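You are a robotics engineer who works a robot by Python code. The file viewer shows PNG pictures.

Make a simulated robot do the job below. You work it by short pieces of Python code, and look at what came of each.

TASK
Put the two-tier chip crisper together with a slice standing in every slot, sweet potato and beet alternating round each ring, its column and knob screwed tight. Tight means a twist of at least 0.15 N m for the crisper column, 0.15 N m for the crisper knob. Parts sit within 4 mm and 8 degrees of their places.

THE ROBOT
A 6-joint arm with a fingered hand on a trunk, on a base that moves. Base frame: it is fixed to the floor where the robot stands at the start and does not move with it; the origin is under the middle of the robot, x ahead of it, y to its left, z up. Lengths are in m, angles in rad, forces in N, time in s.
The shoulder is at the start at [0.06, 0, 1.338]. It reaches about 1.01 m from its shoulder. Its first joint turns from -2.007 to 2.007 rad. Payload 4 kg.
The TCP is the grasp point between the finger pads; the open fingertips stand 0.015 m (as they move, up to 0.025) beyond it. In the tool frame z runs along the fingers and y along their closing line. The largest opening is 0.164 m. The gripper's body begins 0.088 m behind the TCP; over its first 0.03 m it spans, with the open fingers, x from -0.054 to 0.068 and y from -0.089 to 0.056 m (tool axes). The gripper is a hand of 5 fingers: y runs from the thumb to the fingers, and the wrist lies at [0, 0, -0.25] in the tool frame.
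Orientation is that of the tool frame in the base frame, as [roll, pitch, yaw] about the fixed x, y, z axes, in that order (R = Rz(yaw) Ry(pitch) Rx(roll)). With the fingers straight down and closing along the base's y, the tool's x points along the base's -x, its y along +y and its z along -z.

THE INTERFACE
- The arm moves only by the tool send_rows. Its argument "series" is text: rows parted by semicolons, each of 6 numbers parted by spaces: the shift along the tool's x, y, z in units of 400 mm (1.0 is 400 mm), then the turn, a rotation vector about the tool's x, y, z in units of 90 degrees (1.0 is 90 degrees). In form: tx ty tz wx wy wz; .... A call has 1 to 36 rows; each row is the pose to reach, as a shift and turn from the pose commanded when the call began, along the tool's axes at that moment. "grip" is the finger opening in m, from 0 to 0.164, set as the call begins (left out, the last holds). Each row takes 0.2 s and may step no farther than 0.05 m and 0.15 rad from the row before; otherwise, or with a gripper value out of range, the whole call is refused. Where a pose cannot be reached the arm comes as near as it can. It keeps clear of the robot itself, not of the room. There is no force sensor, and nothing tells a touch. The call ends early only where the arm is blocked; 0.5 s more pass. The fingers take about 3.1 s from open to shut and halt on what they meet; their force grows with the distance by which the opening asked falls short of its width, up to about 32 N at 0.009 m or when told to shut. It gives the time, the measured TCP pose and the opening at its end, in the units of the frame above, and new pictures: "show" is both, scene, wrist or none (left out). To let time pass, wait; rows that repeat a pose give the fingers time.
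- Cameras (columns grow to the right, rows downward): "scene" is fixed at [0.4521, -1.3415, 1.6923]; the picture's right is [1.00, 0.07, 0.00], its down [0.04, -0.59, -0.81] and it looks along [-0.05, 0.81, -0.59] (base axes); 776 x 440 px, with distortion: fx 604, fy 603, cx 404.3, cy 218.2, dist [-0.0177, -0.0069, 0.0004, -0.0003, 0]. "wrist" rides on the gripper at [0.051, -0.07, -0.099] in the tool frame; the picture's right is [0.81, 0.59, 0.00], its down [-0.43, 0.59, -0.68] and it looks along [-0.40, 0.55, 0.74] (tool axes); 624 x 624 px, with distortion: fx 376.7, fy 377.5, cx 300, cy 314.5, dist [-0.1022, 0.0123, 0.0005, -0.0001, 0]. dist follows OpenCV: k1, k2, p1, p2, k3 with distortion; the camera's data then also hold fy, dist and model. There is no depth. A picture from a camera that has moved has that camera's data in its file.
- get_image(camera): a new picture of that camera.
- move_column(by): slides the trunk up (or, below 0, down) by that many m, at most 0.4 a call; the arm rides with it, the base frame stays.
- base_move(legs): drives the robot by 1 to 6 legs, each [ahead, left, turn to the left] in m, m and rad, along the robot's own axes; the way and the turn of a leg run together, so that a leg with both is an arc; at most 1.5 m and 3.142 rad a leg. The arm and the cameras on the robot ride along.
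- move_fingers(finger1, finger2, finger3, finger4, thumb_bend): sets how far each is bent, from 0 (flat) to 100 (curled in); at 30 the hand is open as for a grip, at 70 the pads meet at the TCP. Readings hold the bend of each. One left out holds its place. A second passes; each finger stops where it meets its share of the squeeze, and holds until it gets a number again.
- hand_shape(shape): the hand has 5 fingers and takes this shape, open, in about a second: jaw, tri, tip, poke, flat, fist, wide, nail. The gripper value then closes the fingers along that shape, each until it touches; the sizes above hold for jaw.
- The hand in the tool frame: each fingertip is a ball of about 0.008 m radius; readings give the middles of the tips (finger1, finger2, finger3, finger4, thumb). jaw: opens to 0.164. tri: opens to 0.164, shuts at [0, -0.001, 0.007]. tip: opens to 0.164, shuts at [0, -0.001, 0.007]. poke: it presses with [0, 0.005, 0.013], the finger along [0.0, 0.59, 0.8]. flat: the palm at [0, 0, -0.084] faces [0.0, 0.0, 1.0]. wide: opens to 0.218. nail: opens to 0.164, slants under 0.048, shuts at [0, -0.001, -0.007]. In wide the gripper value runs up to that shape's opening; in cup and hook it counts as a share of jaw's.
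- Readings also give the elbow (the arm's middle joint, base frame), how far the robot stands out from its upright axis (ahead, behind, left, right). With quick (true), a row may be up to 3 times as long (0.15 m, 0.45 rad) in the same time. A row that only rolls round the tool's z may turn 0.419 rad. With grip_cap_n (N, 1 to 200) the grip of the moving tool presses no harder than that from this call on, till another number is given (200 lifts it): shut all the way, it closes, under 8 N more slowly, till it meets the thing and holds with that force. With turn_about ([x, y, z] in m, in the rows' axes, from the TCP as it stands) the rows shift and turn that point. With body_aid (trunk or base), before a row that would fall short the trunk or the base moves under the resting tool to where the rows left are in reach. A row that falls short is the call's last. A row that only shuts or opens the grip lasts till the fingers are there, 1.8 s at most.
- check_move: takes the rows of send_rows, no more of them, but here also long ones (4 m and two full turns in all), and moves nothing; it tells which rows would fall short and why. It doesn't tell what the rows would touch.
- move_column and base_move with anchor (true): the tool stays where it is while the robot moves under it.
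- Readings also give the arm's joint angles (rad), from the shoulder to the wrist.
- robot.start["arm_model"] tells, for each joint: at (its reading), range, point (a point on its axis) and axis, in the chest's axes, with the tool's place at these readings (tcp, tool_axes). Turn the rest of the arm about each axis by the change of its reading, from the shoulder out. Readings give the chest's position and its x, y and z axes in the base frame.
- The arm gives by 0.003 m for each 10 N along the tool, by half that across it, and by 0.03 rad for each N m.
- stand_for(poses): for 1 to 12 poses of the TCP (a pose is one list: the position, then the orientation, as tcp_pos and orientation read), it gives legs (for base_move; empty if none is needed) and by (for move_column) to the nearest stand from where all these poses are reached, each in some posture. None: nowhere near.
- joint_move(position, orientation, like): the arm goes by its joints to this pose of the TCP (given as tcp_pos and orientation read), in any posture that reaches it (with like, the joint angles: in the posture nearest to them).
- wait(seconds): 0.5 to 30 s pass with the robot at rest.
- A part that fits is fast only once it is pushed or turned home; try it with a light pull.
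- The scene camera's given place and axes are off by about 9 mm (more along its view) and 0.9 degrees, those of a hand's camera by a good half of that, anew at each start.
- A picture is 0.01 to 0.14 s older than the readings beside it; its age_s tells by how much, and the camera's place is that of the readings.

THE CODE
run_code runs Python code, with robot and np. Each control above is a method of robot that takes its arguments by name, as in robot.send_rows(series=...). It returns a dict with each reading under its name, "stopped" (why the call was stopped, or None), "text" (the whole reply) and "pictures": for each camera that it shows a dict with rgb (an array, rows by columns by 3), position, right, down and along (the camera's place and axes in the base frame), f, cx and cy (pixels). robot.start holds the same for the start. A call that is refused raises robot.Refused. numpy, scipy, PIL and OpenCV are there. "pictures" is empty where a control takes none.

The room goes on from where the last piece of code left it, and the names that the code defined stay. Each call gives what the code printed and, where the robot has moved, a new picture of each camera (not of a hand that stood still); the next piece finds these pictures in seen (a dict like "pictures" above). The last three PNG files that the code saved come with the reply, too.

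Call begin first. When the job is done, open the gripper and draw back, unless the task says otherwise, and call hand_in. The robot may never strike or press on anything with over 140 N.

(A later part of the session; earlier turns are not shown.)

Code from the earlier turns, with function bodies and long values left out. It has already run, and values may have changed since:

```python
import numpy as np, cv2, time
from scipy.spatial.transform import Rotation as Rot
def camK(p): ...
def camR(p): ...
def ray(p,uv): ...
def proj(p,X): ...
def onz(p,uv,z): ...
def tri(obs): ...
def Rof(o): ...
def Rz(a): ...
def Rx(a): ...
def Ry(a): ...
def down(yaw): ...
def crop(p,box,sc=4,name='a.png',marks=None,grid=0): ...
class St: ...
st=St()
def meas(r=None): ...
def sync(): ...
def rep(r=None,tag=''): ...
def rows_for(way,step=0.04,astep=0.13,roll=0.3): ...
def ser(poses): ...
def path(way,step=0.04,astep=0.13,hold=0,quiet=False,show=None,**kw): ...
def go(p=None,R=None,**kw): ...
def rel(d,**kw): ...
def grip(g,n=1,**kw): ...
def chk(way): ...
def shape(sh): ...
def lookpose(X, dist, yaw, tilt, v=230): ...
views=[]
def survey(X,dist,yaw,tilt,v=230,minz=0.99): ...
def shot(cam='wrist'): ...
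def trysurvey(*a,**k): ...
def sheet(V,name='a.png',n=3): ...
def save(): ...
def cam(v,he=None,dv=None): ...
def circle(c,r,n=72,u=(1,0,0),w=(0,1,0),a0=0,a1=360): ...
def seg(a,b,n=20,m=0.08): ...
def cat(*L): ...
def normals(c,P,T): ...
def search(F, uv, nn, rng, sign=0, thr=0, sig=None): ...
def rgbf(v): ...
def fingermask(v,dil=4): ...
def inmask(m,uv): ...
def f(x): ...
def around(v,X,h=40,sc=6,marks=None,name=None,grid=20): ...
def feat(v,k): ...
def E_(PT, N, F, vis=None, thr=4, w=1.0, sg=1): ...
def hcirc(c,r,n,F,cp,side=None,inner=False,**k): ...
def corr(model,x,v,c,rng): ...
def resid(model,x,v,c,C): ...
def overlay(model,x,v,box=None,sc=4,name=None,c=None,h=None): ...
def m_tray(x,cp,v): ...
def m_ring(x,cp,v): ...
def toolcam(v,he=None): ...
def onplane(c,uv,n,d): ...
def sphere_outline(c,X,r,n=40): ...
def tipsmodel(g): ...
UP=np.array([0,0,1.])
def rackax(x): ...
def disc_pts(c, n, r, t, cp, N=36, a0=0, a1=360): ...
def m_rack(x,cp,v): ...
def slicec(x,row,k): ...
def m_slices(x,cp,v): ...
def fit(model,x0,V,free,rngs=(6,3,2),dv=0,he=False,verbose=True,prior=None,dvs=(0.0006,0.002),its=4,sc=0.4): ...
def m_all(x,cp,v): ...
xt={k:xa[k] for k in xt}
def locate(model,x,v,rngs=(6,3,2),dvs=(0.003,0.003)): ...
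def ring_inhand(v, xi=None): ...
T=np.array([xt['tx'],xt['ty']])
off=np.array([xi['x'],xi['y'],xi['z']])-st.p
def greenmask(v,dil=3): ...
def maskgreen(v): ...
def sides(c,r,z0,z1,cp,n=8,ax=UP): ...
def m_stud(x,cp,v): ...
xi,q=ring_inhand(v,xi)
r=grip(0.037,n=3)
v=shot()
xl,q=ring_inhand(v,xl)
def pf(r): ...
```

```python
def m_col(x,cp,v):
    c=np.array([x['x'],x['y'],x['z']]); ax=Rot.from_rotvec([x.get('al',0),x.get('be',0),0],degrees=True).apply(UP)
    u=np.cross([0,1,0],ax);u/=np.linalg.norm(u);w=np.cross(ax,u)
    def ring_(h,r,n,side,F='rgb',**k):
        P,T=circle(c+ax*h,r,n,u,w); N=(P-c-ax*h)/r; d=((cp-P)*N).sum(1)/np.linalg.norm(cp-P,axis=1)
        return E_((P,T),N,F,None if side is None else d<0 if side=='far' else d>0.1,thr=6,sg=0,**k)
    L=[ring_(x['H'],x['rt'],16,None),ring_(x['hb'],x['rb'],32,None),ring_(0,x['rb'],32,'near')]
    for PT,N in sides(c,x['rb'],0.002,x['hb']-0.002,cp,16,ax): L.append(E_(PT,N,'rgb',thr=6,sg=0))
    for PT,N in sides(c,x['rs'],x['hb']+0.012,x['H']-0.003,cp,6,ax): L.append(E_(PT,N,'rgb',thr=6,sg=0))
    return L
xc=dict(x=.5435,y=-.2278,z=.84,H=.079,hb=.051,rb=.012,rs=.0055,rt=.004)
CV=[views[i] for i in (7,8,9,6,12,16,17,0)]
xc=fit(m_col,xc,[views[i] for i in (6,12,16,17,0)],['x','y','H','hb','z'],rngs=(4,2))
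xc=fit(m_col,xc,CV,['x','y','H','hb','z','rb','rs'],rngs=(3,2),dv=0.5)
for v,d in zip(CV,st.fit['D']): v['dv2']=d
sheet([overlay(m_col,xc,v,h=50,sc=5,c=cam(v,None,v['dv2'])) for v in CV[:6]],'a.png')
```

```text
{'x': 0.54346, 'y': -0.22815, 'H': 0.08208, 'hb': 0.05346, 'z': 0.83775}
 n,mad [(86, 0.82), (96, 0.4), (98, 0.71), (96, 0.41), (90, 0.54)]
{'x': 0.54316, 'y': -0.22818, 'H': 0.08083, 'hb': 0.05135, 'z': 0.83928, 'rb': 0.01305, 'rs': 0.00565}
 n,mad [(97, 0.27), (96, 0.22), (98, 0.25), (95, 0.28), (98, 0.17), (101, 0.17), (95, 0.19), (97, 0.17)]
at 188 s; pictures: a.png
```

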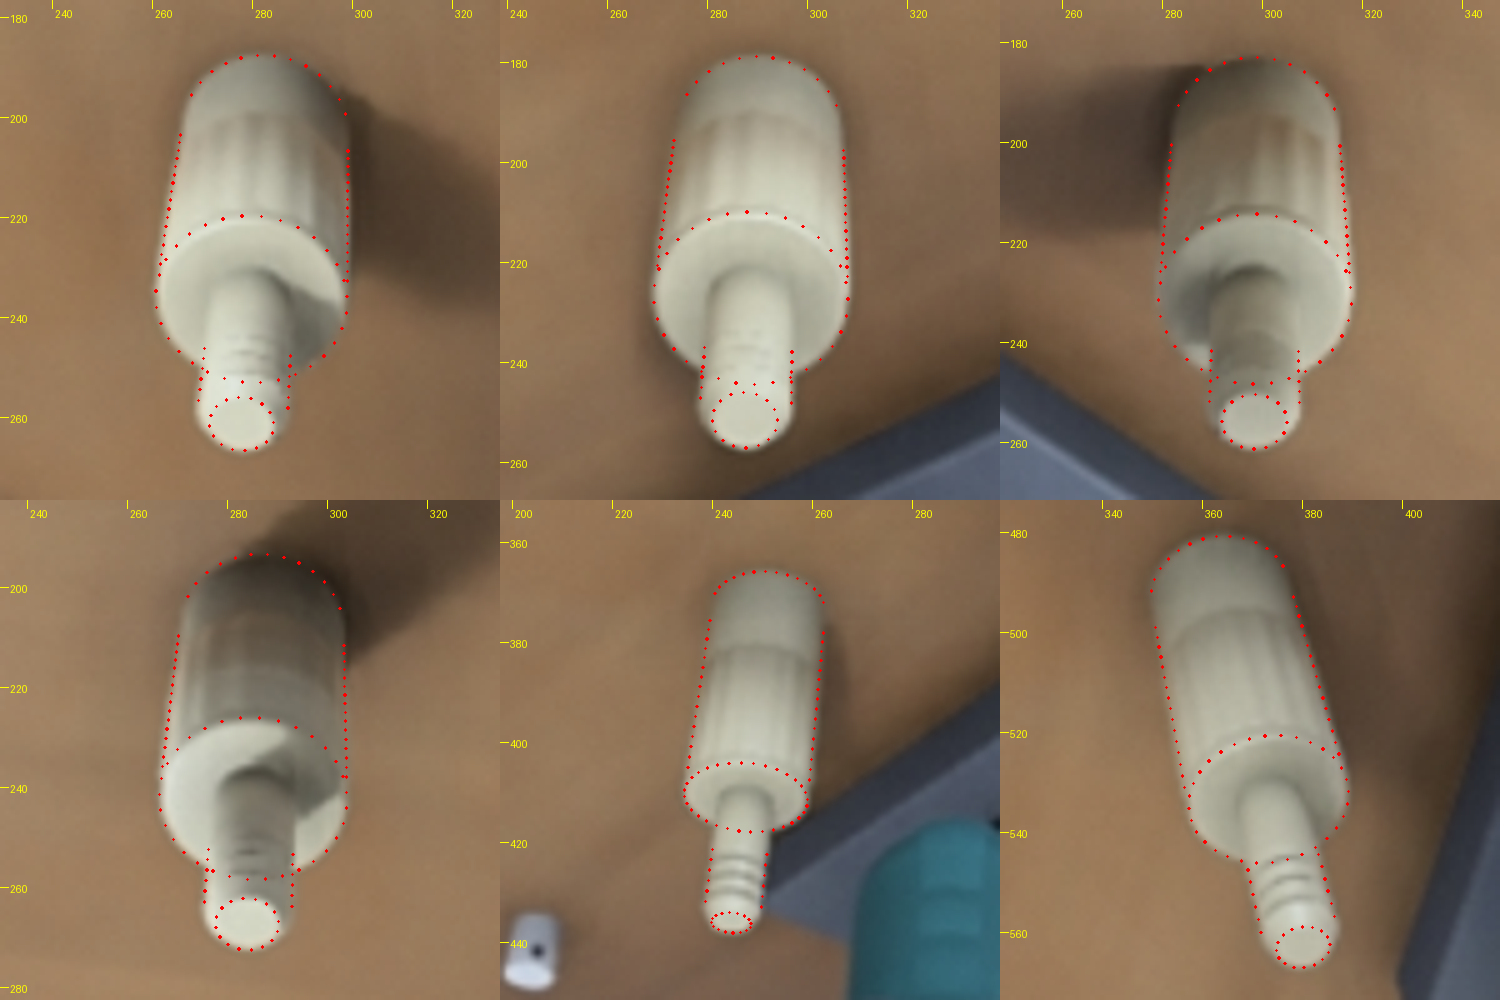

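```python
xc.update(z=0.84,H=0.080,hb=0.051,rb=0.013,rs=0.0056)
C=np.array([xc['x'],xc['y']])
go(np.r_[C,1.0],down(-100),grip=0.05)
go(np.r_[C,0.945],hold=1)
v=shot(); print(locate(m_col,xc,v,dvs=(0.002,0.001)))
go(np.r_[C,0.91],step=0.012,hold=2)
v=shot(); print(locate(m_col,xc,v,dvs=(0.002,0.001)))
overlay(m_col,xc,v,h=120,sc=4,name='a.png')
```

```text
t 190.6 p [ 0.5434 -0.2273  0.9974] dp(mm) [ 0.2  0.9 -2.6] dr(deg) [ 0.12  0.   -0.19] gap 0.0507 stop None
 t 191.6 p [ 0.5444 -0.2281  0.9447] dp(mm) [ 1.2  0.1 -0.3] dr(deg) [ 0.12  0.   -0.19] gap 0.0507 stop None
(array([ 0.002 ,  0.0008, -0.0009,  0.0008, -0.0002, -0.    ]), 97, np.float64(0.37929785520815273))
 t 192.6 p [ 0.5432 -0.228   0.9094] dp(mm) [ 0.   0.2 -0.6] dr(deg) [ 0.13  0.07 -0.19] gap 0.0507 stop None
(array([ 0.0006,  0.0005, -0.0003,  0.0012, -0.    ,  0.    ]), 96, np.float64(0.40375286519021436))
at 193 s; pictures: scene, wrist, a.png
```

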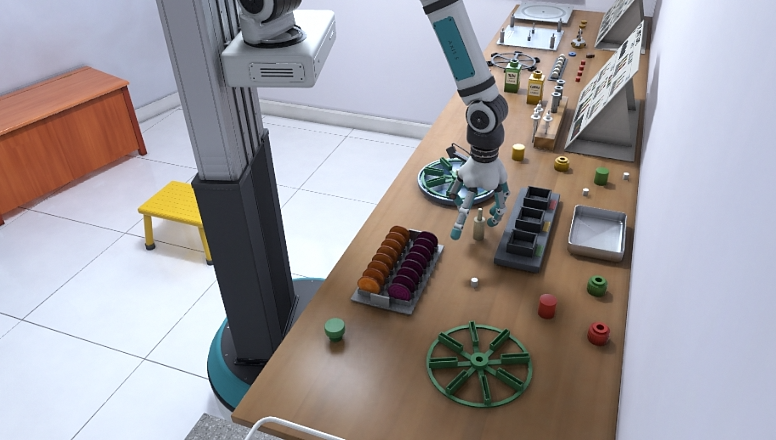

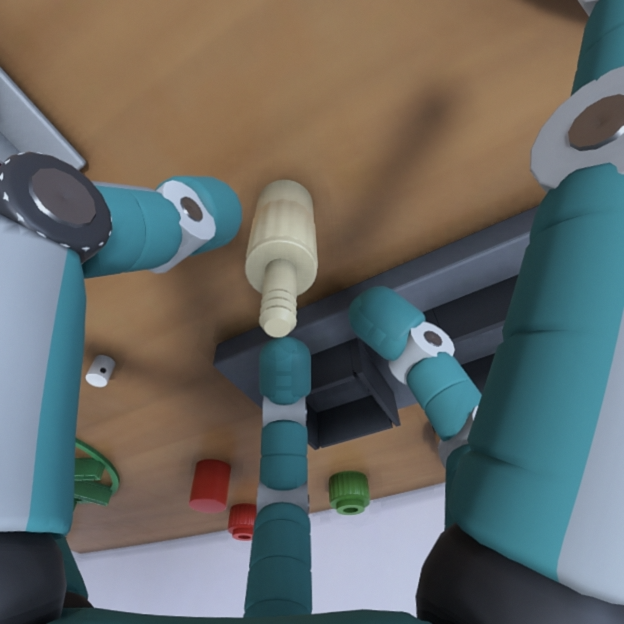

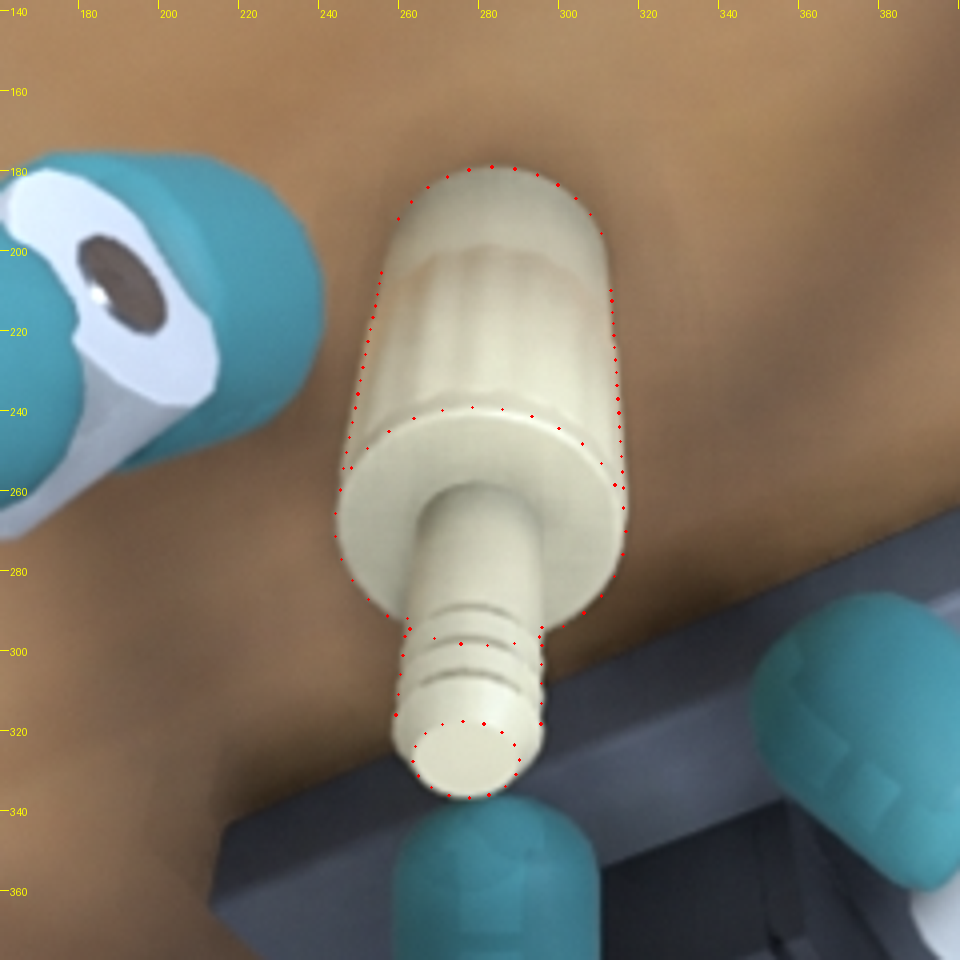

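```python
go(np.r_[C-v['dv'][:2]*0.7,0.884],step=0.008,grip=0.038,hold=1)
v=shot(); print(locate(m_col,xc,v,dvs=(0.002,0.001)))
rel(-v['dv'][:3]*[0.7,0.7,0],grip=0.031,hold=1)
pf(grip(0.014,n=4,grip_cap_n=12))
v=shot(); print(locate(m_col,xc,v,dvs=(0.002,0.001)))
rel((0,0,0.012),step=0.004); pf(rel((0,0,0.03),step=0.01,hold=1))
def col_inhand(v,off):
    q=dict(v); q['dv']=np.zeros(6); x=dict(xc); x.update(zip('xyz',st.p+off)); x.update(al=0.,be=0.)
    x=fit(m_col,x,[q],['x','y','z','al','be'],rngs=(6,3,2)); return x,q,np.array([x['x'],x['y'],x['z']])-st.p
v=shot(); xi,q,off=col_inhand(v,np.array([0,0,-0.044])); print(off, st.fit['sig'])
overlay(m_col,xi,q,h=120,sc=4,name='a.png')
```

```text
t 194.1 p [ 0.5445 -0.2274  0.8849] dp(mm) [1.7 1.1 0.9] dr(deg) [ 0.12  0.   -0.19] gap 0.0386 stop None
(array([ 0.0005,  0.0011,  0.0002,  0.0007, -0.0009, -0.    ]), 80, np.float64(0.4426569076067235))
 t 195.7 p [ 0.5433 -0.2287  0.885 ] dp(mm) [0.9 0.6 1. ] dr(deg) [ 0.12  0.   -0.19] gap 0.0316 stop None
 t 197.6 p [ 0.5434 -0.2287  0.8849] dp(mm) [1.  0.6 0.9] dr(deg) [ 0.12  0.   -0.19] gap 0.0228 stop None
197.6 [20.0, 65.0, 65.0, 24.0, 64.0] 0.0228 [[96, -31, 2], [11, 15, 6], [-11, 15, 6], [-92, -30, 4], [1, -18, 6]]
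(array([ 0.0009,  0.0008, -0.0007,  0.0013, -0.0029, -0.    ]), 61, np.float64(0.485592340903228))
 t 198.7 p [ 0.5424 -0.2276  0.8971] dp(mm) [-0.   1.7  1.1] dr(deg) [ 0.13  0.07 -0.19] gap 0.0228 stop None
 t 199.8 p [ 0.5428 -0.23    0.9254] dp(mm) [ 0.4 -0.7 -0.6] dr(deg) [ 0.12  0.   -0.19] gap 0.0228 stop None
199.8 [27.0, 65.0, 65.0, 27.0, 64.0] 0.0228 [[90, -28, 4], [11, 15, 6], [-11, 15, 6], [-89, -29, 5], [1, -18, 6]]
{'x': 0.54189, 'y': -0.22912, 'z': 0.88275, 'al': -0.22067, 'be': 0.50404}
 n,mad [(59, 0.3)]
[-0.0005  0.0002 -0.0432] [0.0001 0.0001 0.0002 0.1235 0.1056]
at 200 s; pictures: scene, wrist, a.png
```

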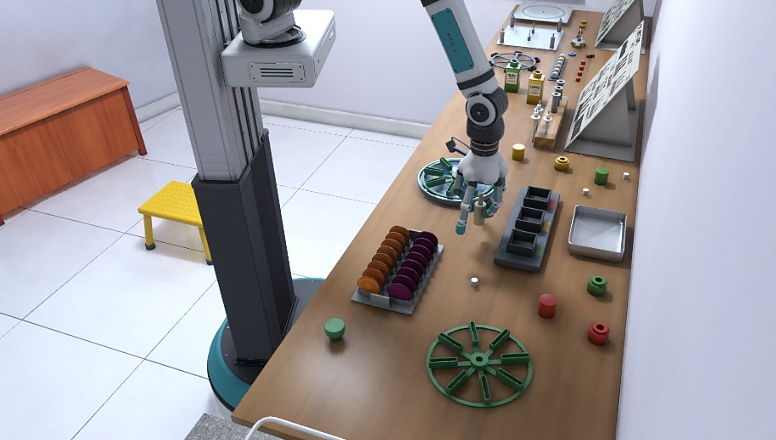

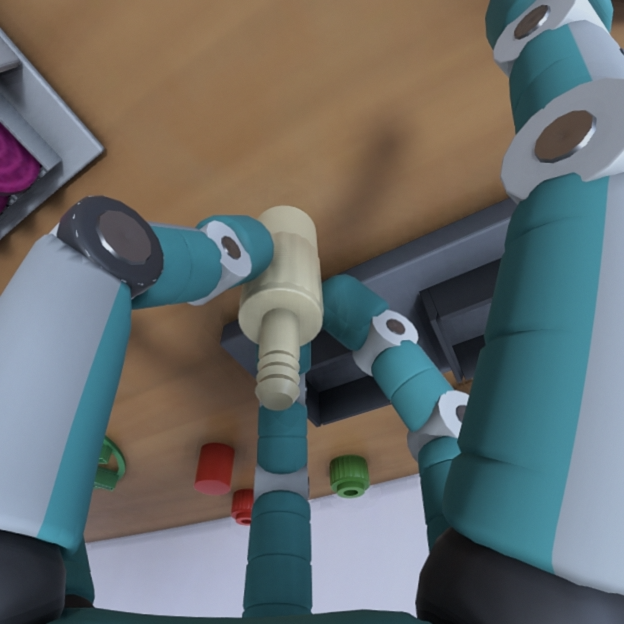

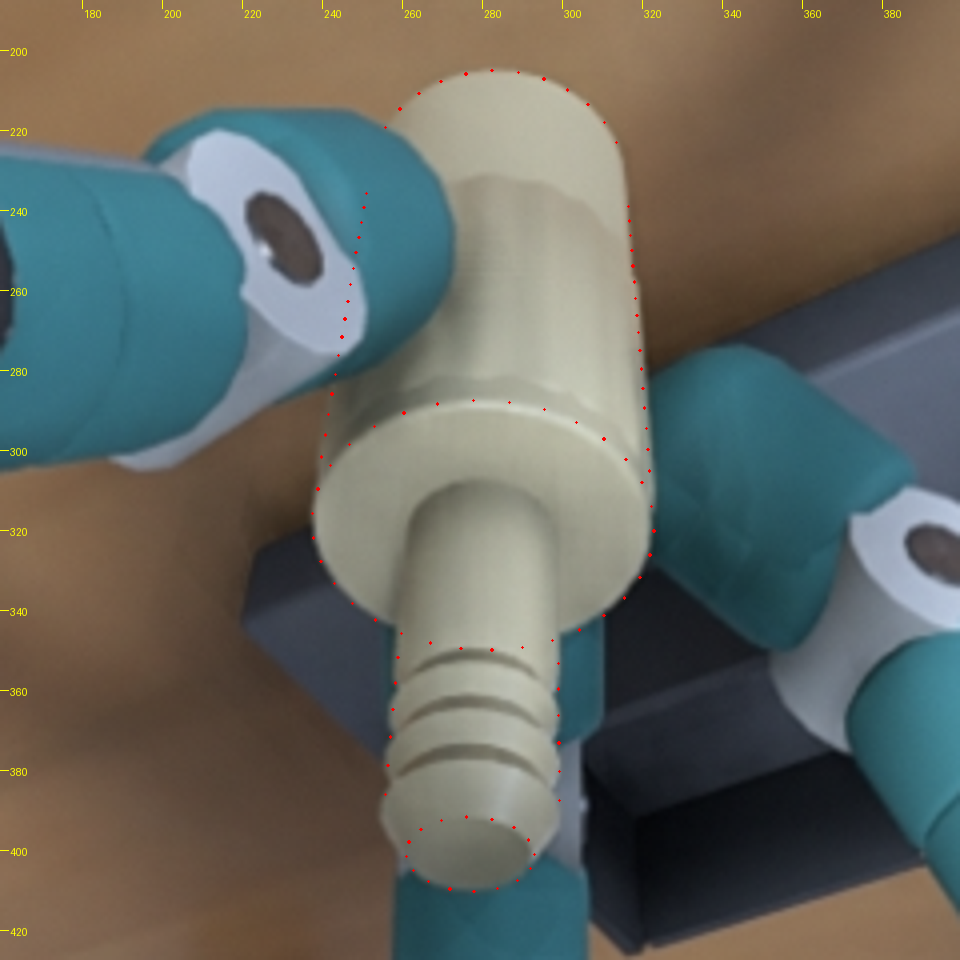

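```python
offT=st.R.T@off
Y=76
path([(np.r_[st.p[:2],0.985],st.R),(np.r_[T,0.985],down(-10)),(np.r_[T,0.985],down(Y))],step=0.03)
print(st.last['joint angles'])
off=st.R@offT
go(np.r_[T-off[:2],0.936],step=0.015,hold=1)
v=shot(); xi,q,off=col_inhand(v,off); print(off)
def m_base(x,cp,v):
    return m_tray(xt,cp,v)[:1]+[e for i,e in enumerate(m_ring(x,cp,v)) if i!=2]
xl.update(x=T[0],y=T[1],z=0.8565,al=0.,be=0.)
q2=dict(v); print(locate(lambda x,cp,v:m_tray(xt,cp,v)[:1],xt,q2))
xl=fit(m_ring,xl,[q2],['x','y','z','a','al','be'])
overlay(m_base,xl,q2,box=(0,0,560,460),sc=2.5,name='a.png')
```

```text
t 206.4 p [ 0.4961 -0.0034  0.9855] dp(mm) [0.4 0.3 0.5] dr(deg) [-0.21  0.09 -0.05] gap 0.0233 stop None
[0.009, 0.648, 0.0, 2.103, -0.007, 0.389, -2.897]
 t 207.6 p [ 0.4949 -0.0034  0.9362] dp(mm) [-0.3  0.1  0.2] dr(deg) [-0.14  0.13 -0.28] gap 0.0233 stop None
{'x': 0.49555, 'y': -0.0032, 'z': 0.89181, 'al': -0.26487, 'be': -0.98214}
 n,mad [(52, 0.44)]
[ 0.0004  0.0003 -0.0442]
(array([-0.001 , -0.0003,  0.0002, -0.0038,  0.0008, -0.    ]), 35, np.float64(0.03716520420696664))
{'x': 0.49644, 'y': -0.00358, 'z': 0.85848, 'a': -15.56147, 'al': -0.07677, 'be': 0.15596}
 n,mad [(104, 0.14)]
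at 208 s; pictures: scene, wrist, a.png
```

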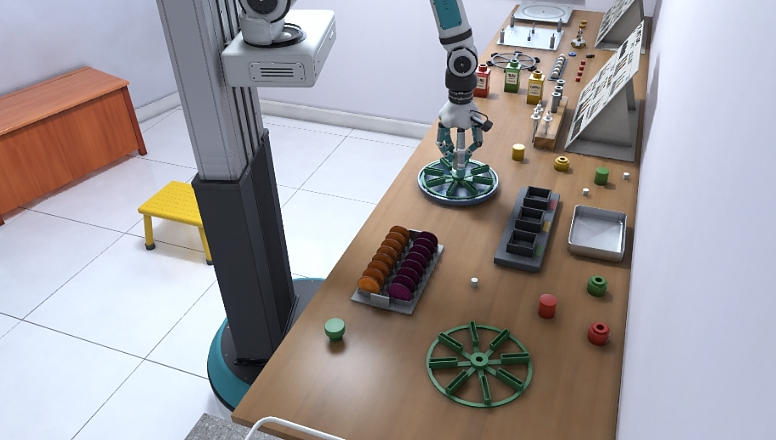

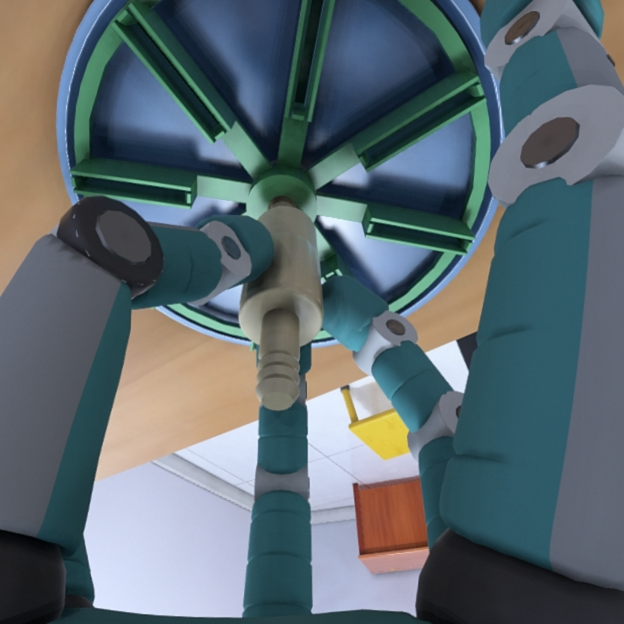

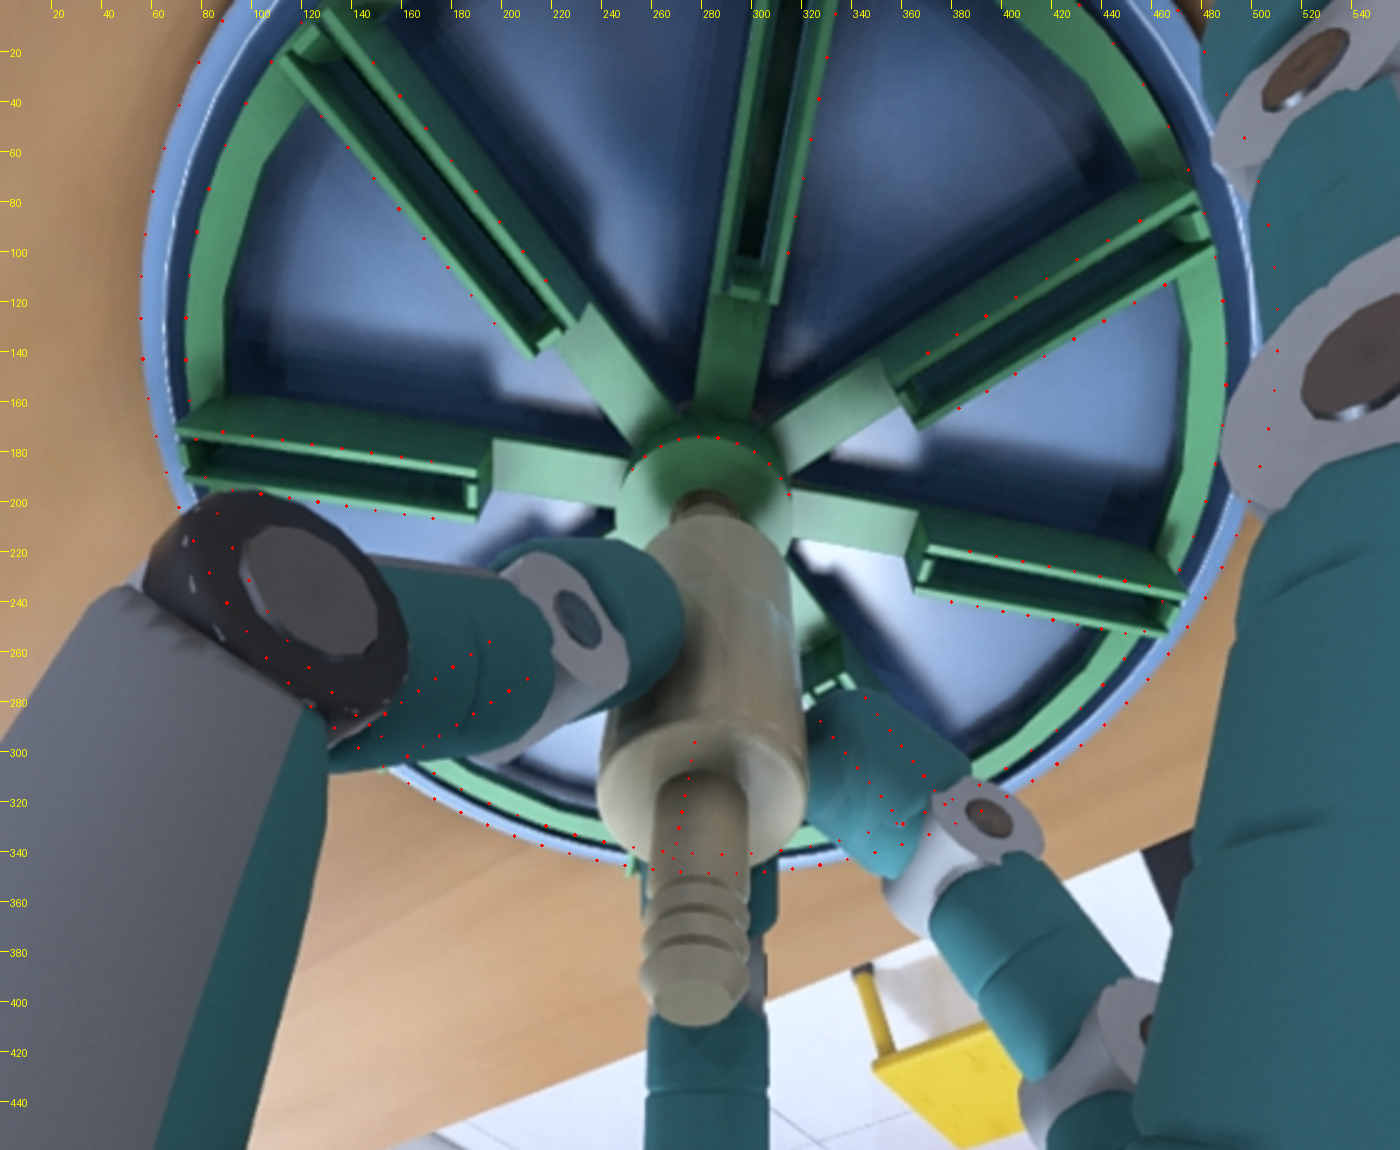

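```python
xl.update(z=0.857,al=0.,be=0.)
def base_dv(v,xl,free=('x','y','a')):
    q=dict(v); q['dv']=np.zeros(6)
    x=fit(m_base,xl,[q],list(free),rngs=(6,3,2),dv=0.3,dvs=(0.003,0.003),verbose=False); q['dv']=st.fit['D'][0]
    return x,q
def colstate(tag=''):
    global off,xl
    v=shot(); q=dict(v); q['dv']=np.zeros(6); x=dict(xc); x.update(zip('xyz',st.p+st.R@offT)); x.update(al=0.,be=0.)
    x=fit(m_col,x,[q],['x','y','z','al','be'],rngs=(8,4,2),verbose=False); n=len(st.fit['rs'][0])
    xl,q=base_dv(v,xl); dv=q['dv']; P=np.array([x['x'],x['y'],x['z']]); off=P-st.p
    P=st.p+dv[:3]+Rot.from_rotvec(dv[3:]).apply(off)
    print(tag,'cmd z %.4f'%st.p[2],'col-T mm',np.round((P[:2]-T)*1000,1),'z %.4f'%P[2],'tilt',round(x['al'],1),round(x['be'],1),'off',np.round(off*1000,1),n,'| dv',np.round(dv[:3]*1000,1),np.round(np.degrees(dv[3:]),2),'ring',np.round((np.array([xl['x'],xl['y']])-T)*1000,1),round(xl['a'],1),'tipz',[round(t[2]*1000,1) for t in np.array(st.last['fingertips'])[[1,2,4]].tolist()])
    st.v=v
    return P
P=colstate()
go(np.r_[st.p[:2]-(P[:2]-T)*0.7,0.9275],step=0.003,hold=1); P=colstate()
go(np.r_[st.p[:2],0.9245],step=0.003,hold=1); P=colstate()
```

```text
cmd z 0.9360 col-T mm [-0.8  0.8] z 0.8917 tilt -0.1 -0.8 off [  0.6  -0.1 -43. ] 48 | dv [-1.   0.8 -1.3] [-0.11 -0.07  0.  ] ring [0.9 1.5] -15.6 tipz [5.7, 6.1, 5.8]
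 t 208.7 p [ 0.4943 -0.0038  0.9281] dp(mm) [-1.4  0.3  0.6] dr(deg) [-0.17  0.01 -0.28] gap 0.0229 stop None
 cmd z 0.9275 col-T mm [0.9 0.4] z 0.8832 tilt -0.3 -0.4 off [  0.4  -0.1 -44.1] 60 | dv [ 0.6  1.2 -0.2] [-0.41  0.23 -0.  ] ring [1.  1.5] -15.9 tipz [5.7, 6.1, 5.8]
 t 209.1 p [ 0.4958 -0.0038  0.926 ] dp(mm) [0.1 0.3 1.5] dr(deg) [-0.17  0.01 -0.28] gap 0.0233 stop None
 cmd z 0.9245 col-T mm [0.5 1.2] z 0.8815 tilt -0.6 -0.5 off [  0.1   0.2 -43.9] 58 | dv [0.3 1.4 0.9] [-0.07 -0.13 -0.  ] ring [1.  1.6] -15.6 tipz [5.7, 6.1, 5.8]
at 209 s; pictures: scene, wrist
```

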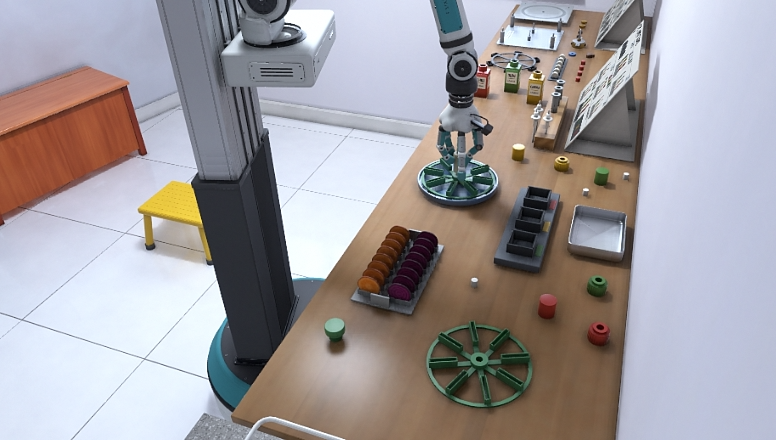

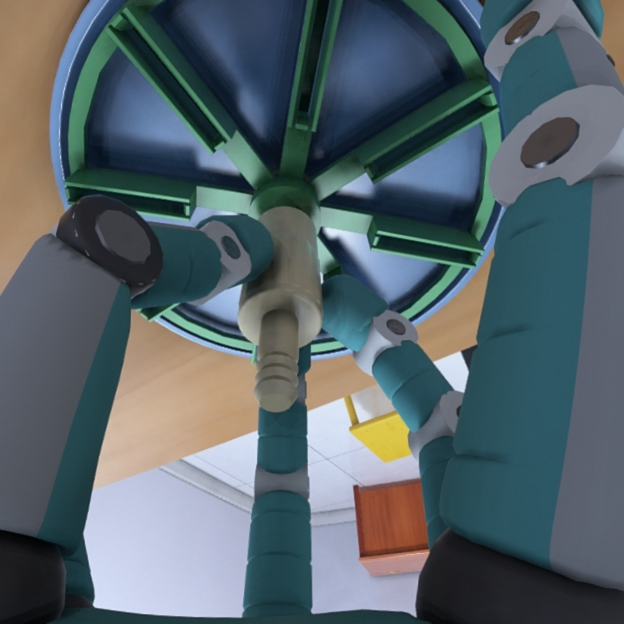

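```python
for z in (0.9225,0.9205,0.9185):
    go(np.r_[st.p[:2],z],step=0.003,hold=1); P=colstate()
```

```text
t 209.6 p [ 0.4964 -0.0043  0.9262] dp(mm) [ 0.7 -0.2  3.7] dr(deg) [-0.17  0.01 -0.28] gap 0.0238 stop None
 cmd z 0.9225 col-T mm [0.4 1.3] z 0.8815 tilt -0.7 -0.6 off [ -0.   -0.  -43.4] 57 | dv [0.4 1.7 2.4] [-0.09 -0.13  0.  ] ring [0.9 1.6] -15.5 tipz [5.7, 6.1, 5.8]
 t 210.1 p [ 0.4961 -0.0034  0.9254] dp(mm) [0.4 0.7 4.9] dr(deg) [-0.17  0.01 -0.28] gap 0.024 stop None
 cmd z 0.9205 col-T mm [-4.8  6.4] z 0.8799 tilt -0.5 -0.5 off [ -0.1   0.  -42.6] 54 | dv [-5.4  8.1  1.9] [-1.81 -0.98 -0.02] ring [-3.9  6.1] -15.5 tipz [5.7, 6.1, 5.8]
 t 210.6 p [ 0.4962 -0.0033  0.925 ] dp(mm) [0.5 0.8 6.5] dr(deg) [-0.17  0.01 -0.28] gap 0.0246 stop None
 cmd z 0.9185 col-T mm [ 2.7 -0.2] z 0.8797 tilt 1.5 1.5 off [ -0.   -0.5 -40.8] 40 | dv [ 2.8 -0.2  2. ] [ 1.06  0.15 -0.  ] ring [-0.4  6.8] -15.4 tipz [5.0, 6.1, 4.5]
at 211 s; pictures: scene, wrist
```

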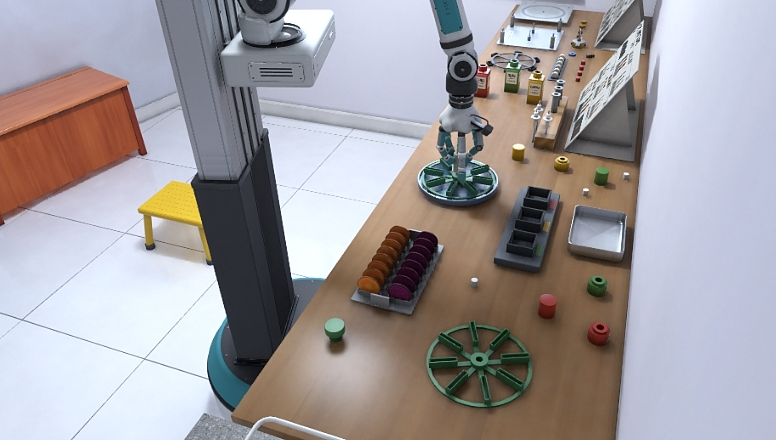

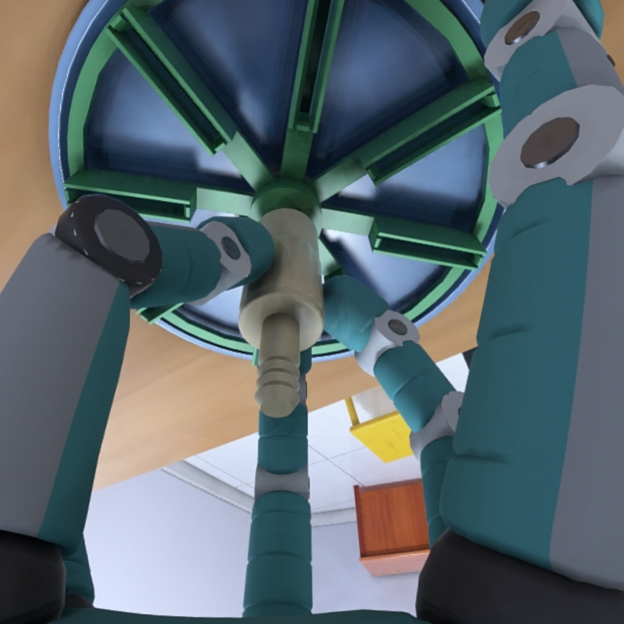

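```python
xl.update(x=T[0],y=T[1],a=-15.6)
def base_dv(v,xl,free=('x','y','a')):
    q=dict(v); q['dv']=np.r_[v['tp']-v['cp'],0,0,0]; q['cp']=v['tp'].copy(); q['dv']=np.zeros(6)
    x=fit(m_base,xl,[q],list(free),rngs=(8,4,2),dv=0.3,dvs=(0.002,0.002),verbose=False,prior={'x':(T[0],0.0005),'y':(T[1],0.0005)})
    q['dv']=st.fit['D'][0]+np.r_[v['tp']-v['cp'],0,0,0]; q['cp']=v['cp']
    return x,q
go(np.r_[T,0.9232],step=0.003,hold=1); P=colstate()
for i in range(2):
    Y-=80
    go(np.r_[T,st.p[2]-0.0007],down(Y),hold=1); P=colstate(str(Y))
```

```text
t 211.3 p [ 0.4961 -0.0032  0.9259] dp(mm) [0.4 0.5 2.7] dr(deg) [-0.16  0.08 -0.45] gap 0.0241 stop None
 cmd z 0.9232 col-T mm [0.4 0.1] z 0.8822 tilt -0.5 -0.5 off [ -0.   -0.3 -42.8] 54 | dv [0.4 0.4 1.8] [ 0.1  -0.08  0.  ] ring [0.7 0.7] -15.5 tipz [5.6, 6.1, 6.6]
 t 213.9 p [ 0.4962 -0.0033  0.9251] dp(mm) [0.5 0.4 2.6] dr(deg) [-0.15  0.01 -0.04] gap 0.0241 stop None
-4 cmd z 0.9225 col-T mm [-0.4 -0.7] z 0.8821 tilt -0.1 0.4 off [ -0.6  -0.5 -42.4] 54 | dv [-0.1 -0.   2. ] [-0.21 -0.34  0.  ] ring [ 0.6 -0. ] -16.0 tipz [6.0, 6.1, 6.6]
 t 216.4 p [ 0.4971 -0.0039  0.9235] dp(mm) [ 1.4 -0.2  1.7] dr(deg) [-0.06  0.02  0.14] gap 0.0242 stop None
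-84 cmd z 0.9218 col-T mm [-0.7 -0.4] z 0.8807 tilt 0.5 0.3 off [ -0.3  -0.1 -42.3] 55 | dv [-0.5 -0.1  1.2] [-0.27  0.01  0.  ] ring [ 0.2 -0.5] -16.1 tipz [4.9, 6.3, 6.6]
at 216 s; pictures: scene, wrist
```

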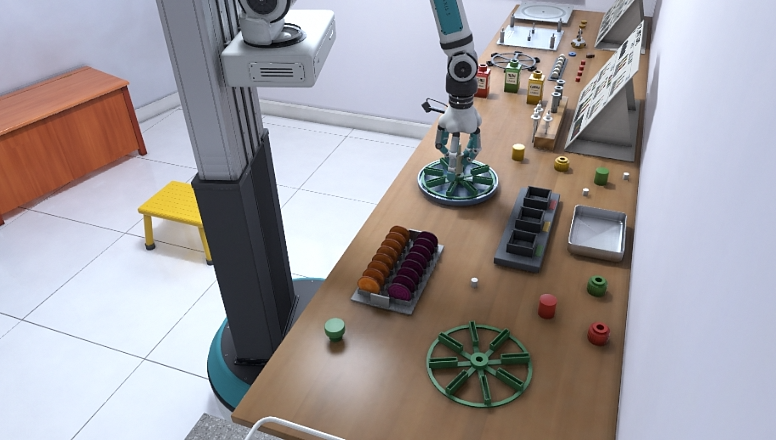

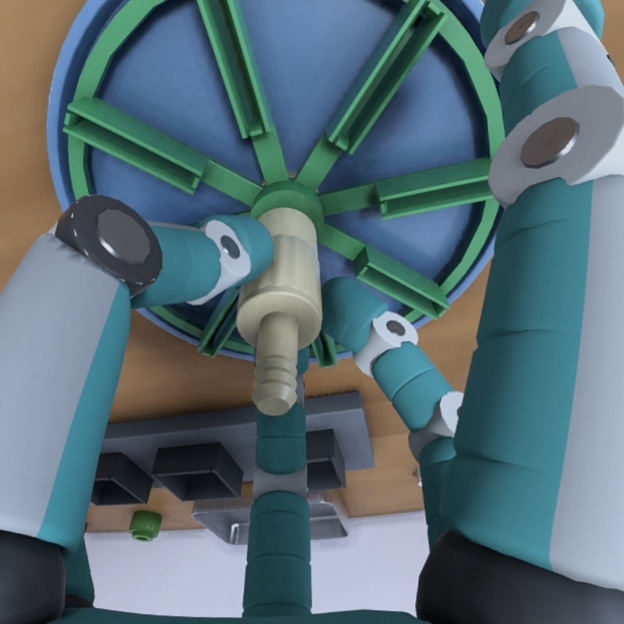

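```python
for i in range(2):
    Y-=84
    go(np.r_[T,st.p[2]-0.001],down(Y),hold=1); P=colstate(str(Y))
print(st.last['joint angles'])
```

```text
t 219.2 p [ 0.4955 -0.0048  0.9237] dp(mm) [-0.2 -1.1  2.9] dr(deg) [-0.03  0.05  0.03] gap 0.0245 stop None
-168 cmd z 0.9208 col-T mm [-0.5  0.7] z 0.8809 tilt 0.3 -0.3 off [  0.6   0.  -41.7] 60 | dv [-1.2  0.8  1.8] [-0.18 -0.1  -0.  ] ring [-0.5 -0.1] -16.0 tipz [5.0, 6.4, 4.9]
 t 222.0 p [ 0.4961 -0.0035  0.9224] dp(mm) [0.4 0.2 2.6] dr(deg) [ 0.05 -0.14  0.04] gap 0.0236 stop None
-252 cmd z 0.9198 col-T mm [ 0.4 -0.3] z 0.8797 tilt -0.5 -0.8 off [ -0.1  -0.8 -42.6] 56 | dv [0.4 0.4 2.5] [ 0.1  -0.17 -0.  ] ring [-0.1  0.3] -16.1 tipz [5.0, 6.4, 6.1]
[0.01, 0.819, 0.0, 2.04, 0.005, 0.281, 2.81]
at 222 s; pictures: scene, wrist
```

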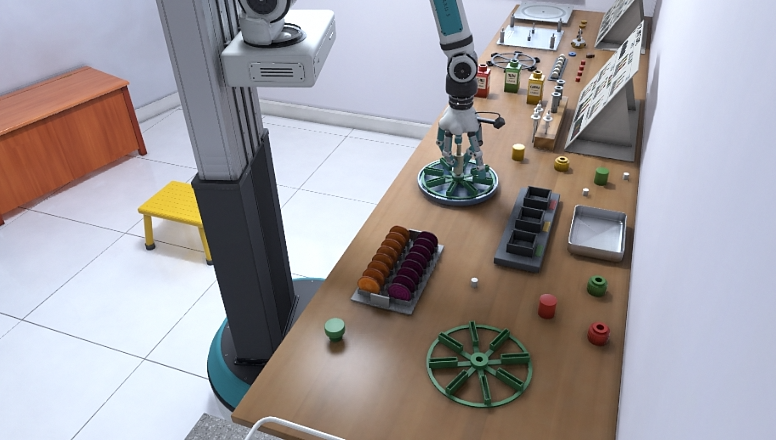

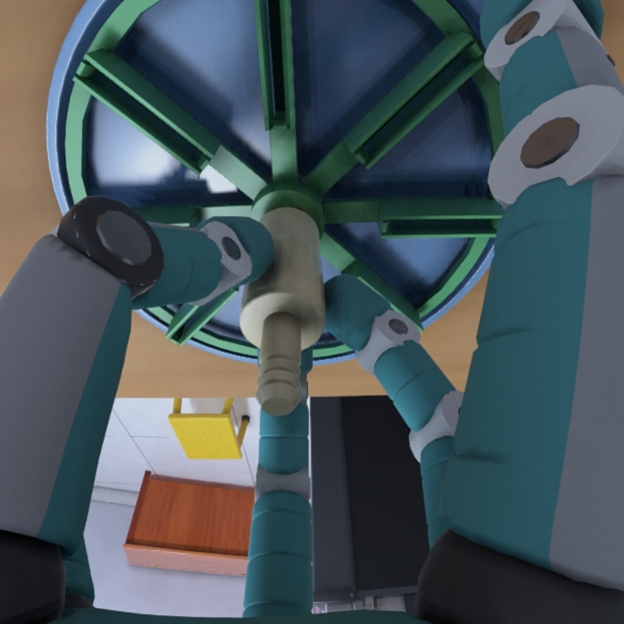

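```python
def turn_to(y0,y1,dz=0,astep=0.13,**k):
    n=int(np.ceil(abs(y1-y0)/80)); z0=st.p[2]
    return path([(np.r_[st.p[:2],z0+dz*(i+1)/n],down(y0+(y1-y0)*(i+1)/n)) for i in range(n)],astep=astep,**k)
def rewind(zc,cap=12,g=0.014):
    global Y,offT
    p,_=meas(); go(np.r_[T,p[2]-0.0005],quiet=True)
    grip(0.04,n=3,quiet=True)
    go(np.r_[T,zc+0.0432],quiet=True)
    turn_to(Y,76,astep=0.3,quiet=True); Y=76
    grip(0.031,n=1,quiet=True); grip(g,n=4,grip_cap_n=cap,quiet=True)
    offT=np.array([0,0,0.0432])
rewind(0.8797); P=colstate('regrip')
for i in range(2):
    turn_to(Y,Y-164,dz=-0.0014-(0.001 if i==0 else 0),hold=1); Y-=164; P=colstate(str(Y))
```

```text
regrip cmd z 0.9229 col-T mm [0.2 0.3] z 0.8784 tilt -0.8 -0.4 off [ -0.4  -1.3 -43.5] 50 | dv [ 0.5  1.5 -1. ] [ 0.24 -0.15  0.  ] ring [0.6 0.9] -15.7 tipz [4.9, 4.1, 4.5]
 t 236.5 p [ 0.4953 -0.0055  0.9216] dp(mm) [-0.4 -1.8  1.1] dr(deg) [ 0.   -0.09  0.25] gap 0.0281 stop None
-88 cmd z 0.9205 col-T mm [-1.  -0.2] z 0.8778 tilt 0.1 0.1 off [ -0.1   0.8 -42.4] 53 | dv [-0.9 -0.8 -0.4] [-0.17 -0.08  0.  ] ring [ 0.2 -0.5] -16.2 tipz [4.9, 4.8, 4.5]
 t 241.7 p [ 0.4967 -0.0033  0.9191] dp(mm) [ 1.   0.4 -0. ] dr(deg) [-0.23  0.14 -0.08] gap 0.0276 stop None
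-252 cmd z 0.9191 col-T mm [-0.1  0.4] z 0.8747 tilt -0.2 -1.1 off [ -0.4  -0.5 -43.8] 56 | dv [ 0.3  0.9 -0.6] [ 0.07  0.02 -0.  ] ring [0.3 0.8] -15.9 tipz [4.9, 5.4, 4.5]
at 242 s; pictures: scene, wrist
```

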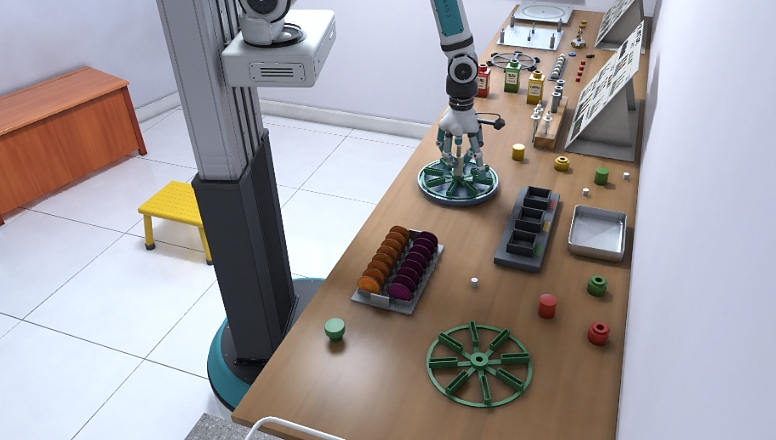

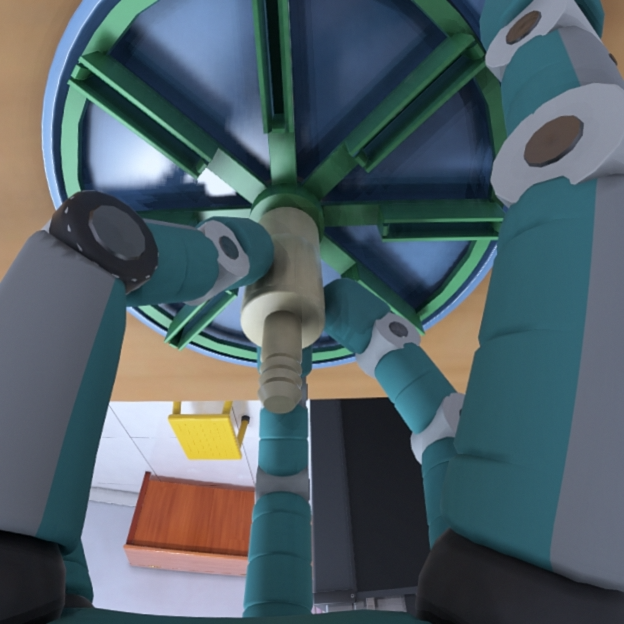

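```python
rewind(0.8750); P=colstate('regrip')
for i in range(4):
    turn_to(Y,Y-82,dz=-0.00091-(0.0015 if i==0 else 0),hold=1); Y-=82; P=colstate(str(Y))
    if abs(xl['a']+16)>3: break
```

```text
regrip cmd z 0.9182 col-T mm [0.4 0.3] z 0.8747 tilt -0.7 -0.5 off [ -0.1  -0.6 -42.1] 55 | dv [ 0.5  0.7 -1.4] [ 0.29 -0.01  0.  ] ring [0.7 0.8] -15.8 tipz [6.7, 5.5, 6.2]
 t 255.2 p [ 0.4966 -0.0036  0.9162] dp(mm) [0.9 0.1 0.4] dr(deg) [-0.05 -0.11 -0.34] gap 0.0239 stop None
-6 cmd z 0.9158 col-T mm [-0.5 -0.6] z 0.8749 tilt -0.1 0.5 off [ -1.   -0.8 -41. ] 57 | dv [0.1 0.3 0.1] [-0.26 -0.55  0.  ] ring [0.6 0.1] -15.6 tipz [6.7, 5.4, 6.2]
 t 257.9 p [ 0.4972 -0.004   0.9152] dp(mm) [ 1.5 -0.3  0.3] dr(deg) [-0.23 -0.04  0.07] gap 0.0238 stop None
-88 cmd z 0.9149 col-T mm [-1.1 -0.3] z 0.8742 tilt 0.2 0.0 off [ -1.    0.5 -40.4] 51 | dv [-0.1 -0.6 -0.2] [-0.37  0.04  0.  ] ring [ 0.2 -0.6] -15.9 tipz [6.1, 5.4, 6.2]
 t 260.8 p [ 0.4955 -0.0039  0.9141] dp(mm) [-0.2 -0.2  0.1] dr(deg) [-0.04  0.05 -0.26] gap 0.0229 stop None
-170 cmd z 0.9140 col-T mm [-0.8  0.5] z 0.8731 tilt 0.3 -0.2 off [  0.9   0.  -40.8] 56 | dv [-1.6  0.6 -0. ] [-0.13  0.05  0.  ] ring [-0.6  0.1] -15.8 tipz [6.0, 6.3, 6.0]
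 t 263.7 p [ 0.4965 -0.0035  0.9141] dp(mm) [0.8 0.2 1. ] dr(deg) [ 0.01 -0.03  0.04] gap 0.0225 stop None
-252 cmd z 0.9131 col-T mm [-0.3  0.7] z 0.8709 tilt -0.6 -0.9 off [  0.1  -0.8 -42.4] 56 | dv [-0.5  1.4  0.2] [ 0.15 -0.11 -0.  ] ring [0.1 1.1] -15.8 tipz [6.4, 6.3, 6.4]
at 264 s; pictures: scene, wrist
```

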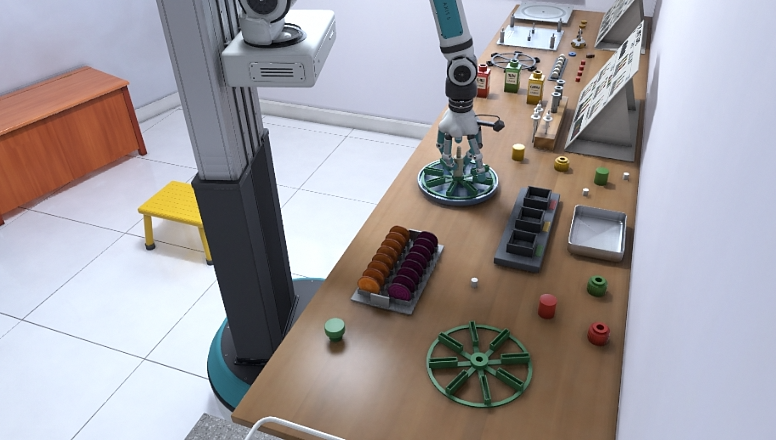

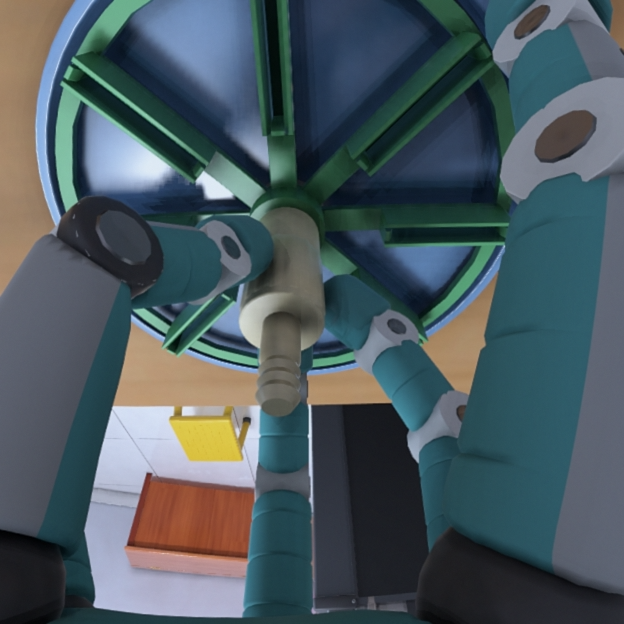

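```python
rewind(0.8715,cap=22,g=0.0); P=colstate('regrip')
go(np.r_[T,st.p[2]-0.003],quiet=True)
seq=[]
def tighten_step(d,dz):
    global Y
    turn_to(Y,Y-d,dz=dz,hold=1,quiet=True); Y-=d; v=shot(); seq.append(v)
    x,q=base_dv(v,xl); p,R=meas()
    print(Y,'dz',round((p[2]-st.p[2])*1000,1),'z',p[2],'yawlag',round(Rot.from_matrix(R@st.R.T).as_rotvec(degrees=True)[2],2),'ring a',round(x['a'],2),'j7',st.last['joint angles'][6],np.round(np.array(st.last['fingertips'])[[1,2,4]]*1000,1).tolist())
    return x['a']
for i in range(6):
    a=tighten_step(30,-0.0003)
    if abs(a+15.8)>3: break
sheet([crop(v,(200,190,380,370),3.4,None) for v in seq],'a.png')
```

```text
regrip cmd z 0.9147 col-T mm [0.3 0.1] z 0.8716 tilt -0.5 -0.1 off [  0.2  -1.2 -40.9] 50 | dv [ 0.1  1.2 -2.1] [ 0.14 -0.02  0.  ] ring [0.7 0.9] -15.7 tipz [5.8, 6.0, 5.3]
46 dz 0.7 z 0.9121 yawlag -0.01 ring a -15.77 j7 -2.386 [[10.7, 15.3, 5.8], [-9.8, 13.7, 6.0], [0.0, -18.0, 5.3]]
16 dz 0.7 z 0.9118 yawlag 0.13 ring a -15.96 j7 -1.861 [[10.7, 15.3, 5.8], [-10.9, 14.4, 6.1], [0.0, -18.0, 5.3]]
-14 dz 1.1 z 0.9119 yawlag -0.3 ring a -15.89 j7 -1.319 [[10.8, 14.6, 5.4], [-9.7, 15.0, 5.7], [0.0, -18.0, 5.3]]
-44 dz 0.2 z 0.9107 yawlag 0.02 ring a -16.36 j7 -0.826 [[12.3, 13.7, 5.0], [-9.6, 14.7, 5.5], [0.0, -18.0, 5.3]]
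-74 dz 1.2 z 0.9114 yawlag 0.74 ring a -17.38 j7 -0.314 [[15.1, 11.9, 6.4], [-6.9, 15.5, 5.4], [0.0, -18.0, 5.3]]
-104 dz 2.3 z 0.9122 yawlag 0.89 ring a -14.36 j7 0.216 [[15.4, 11.3, 5.9], [-8.8, 13.8, 6.2], [0.0, -18.0, 5.3]]
at 285 s; pictures: scene, wrist, a.png
```

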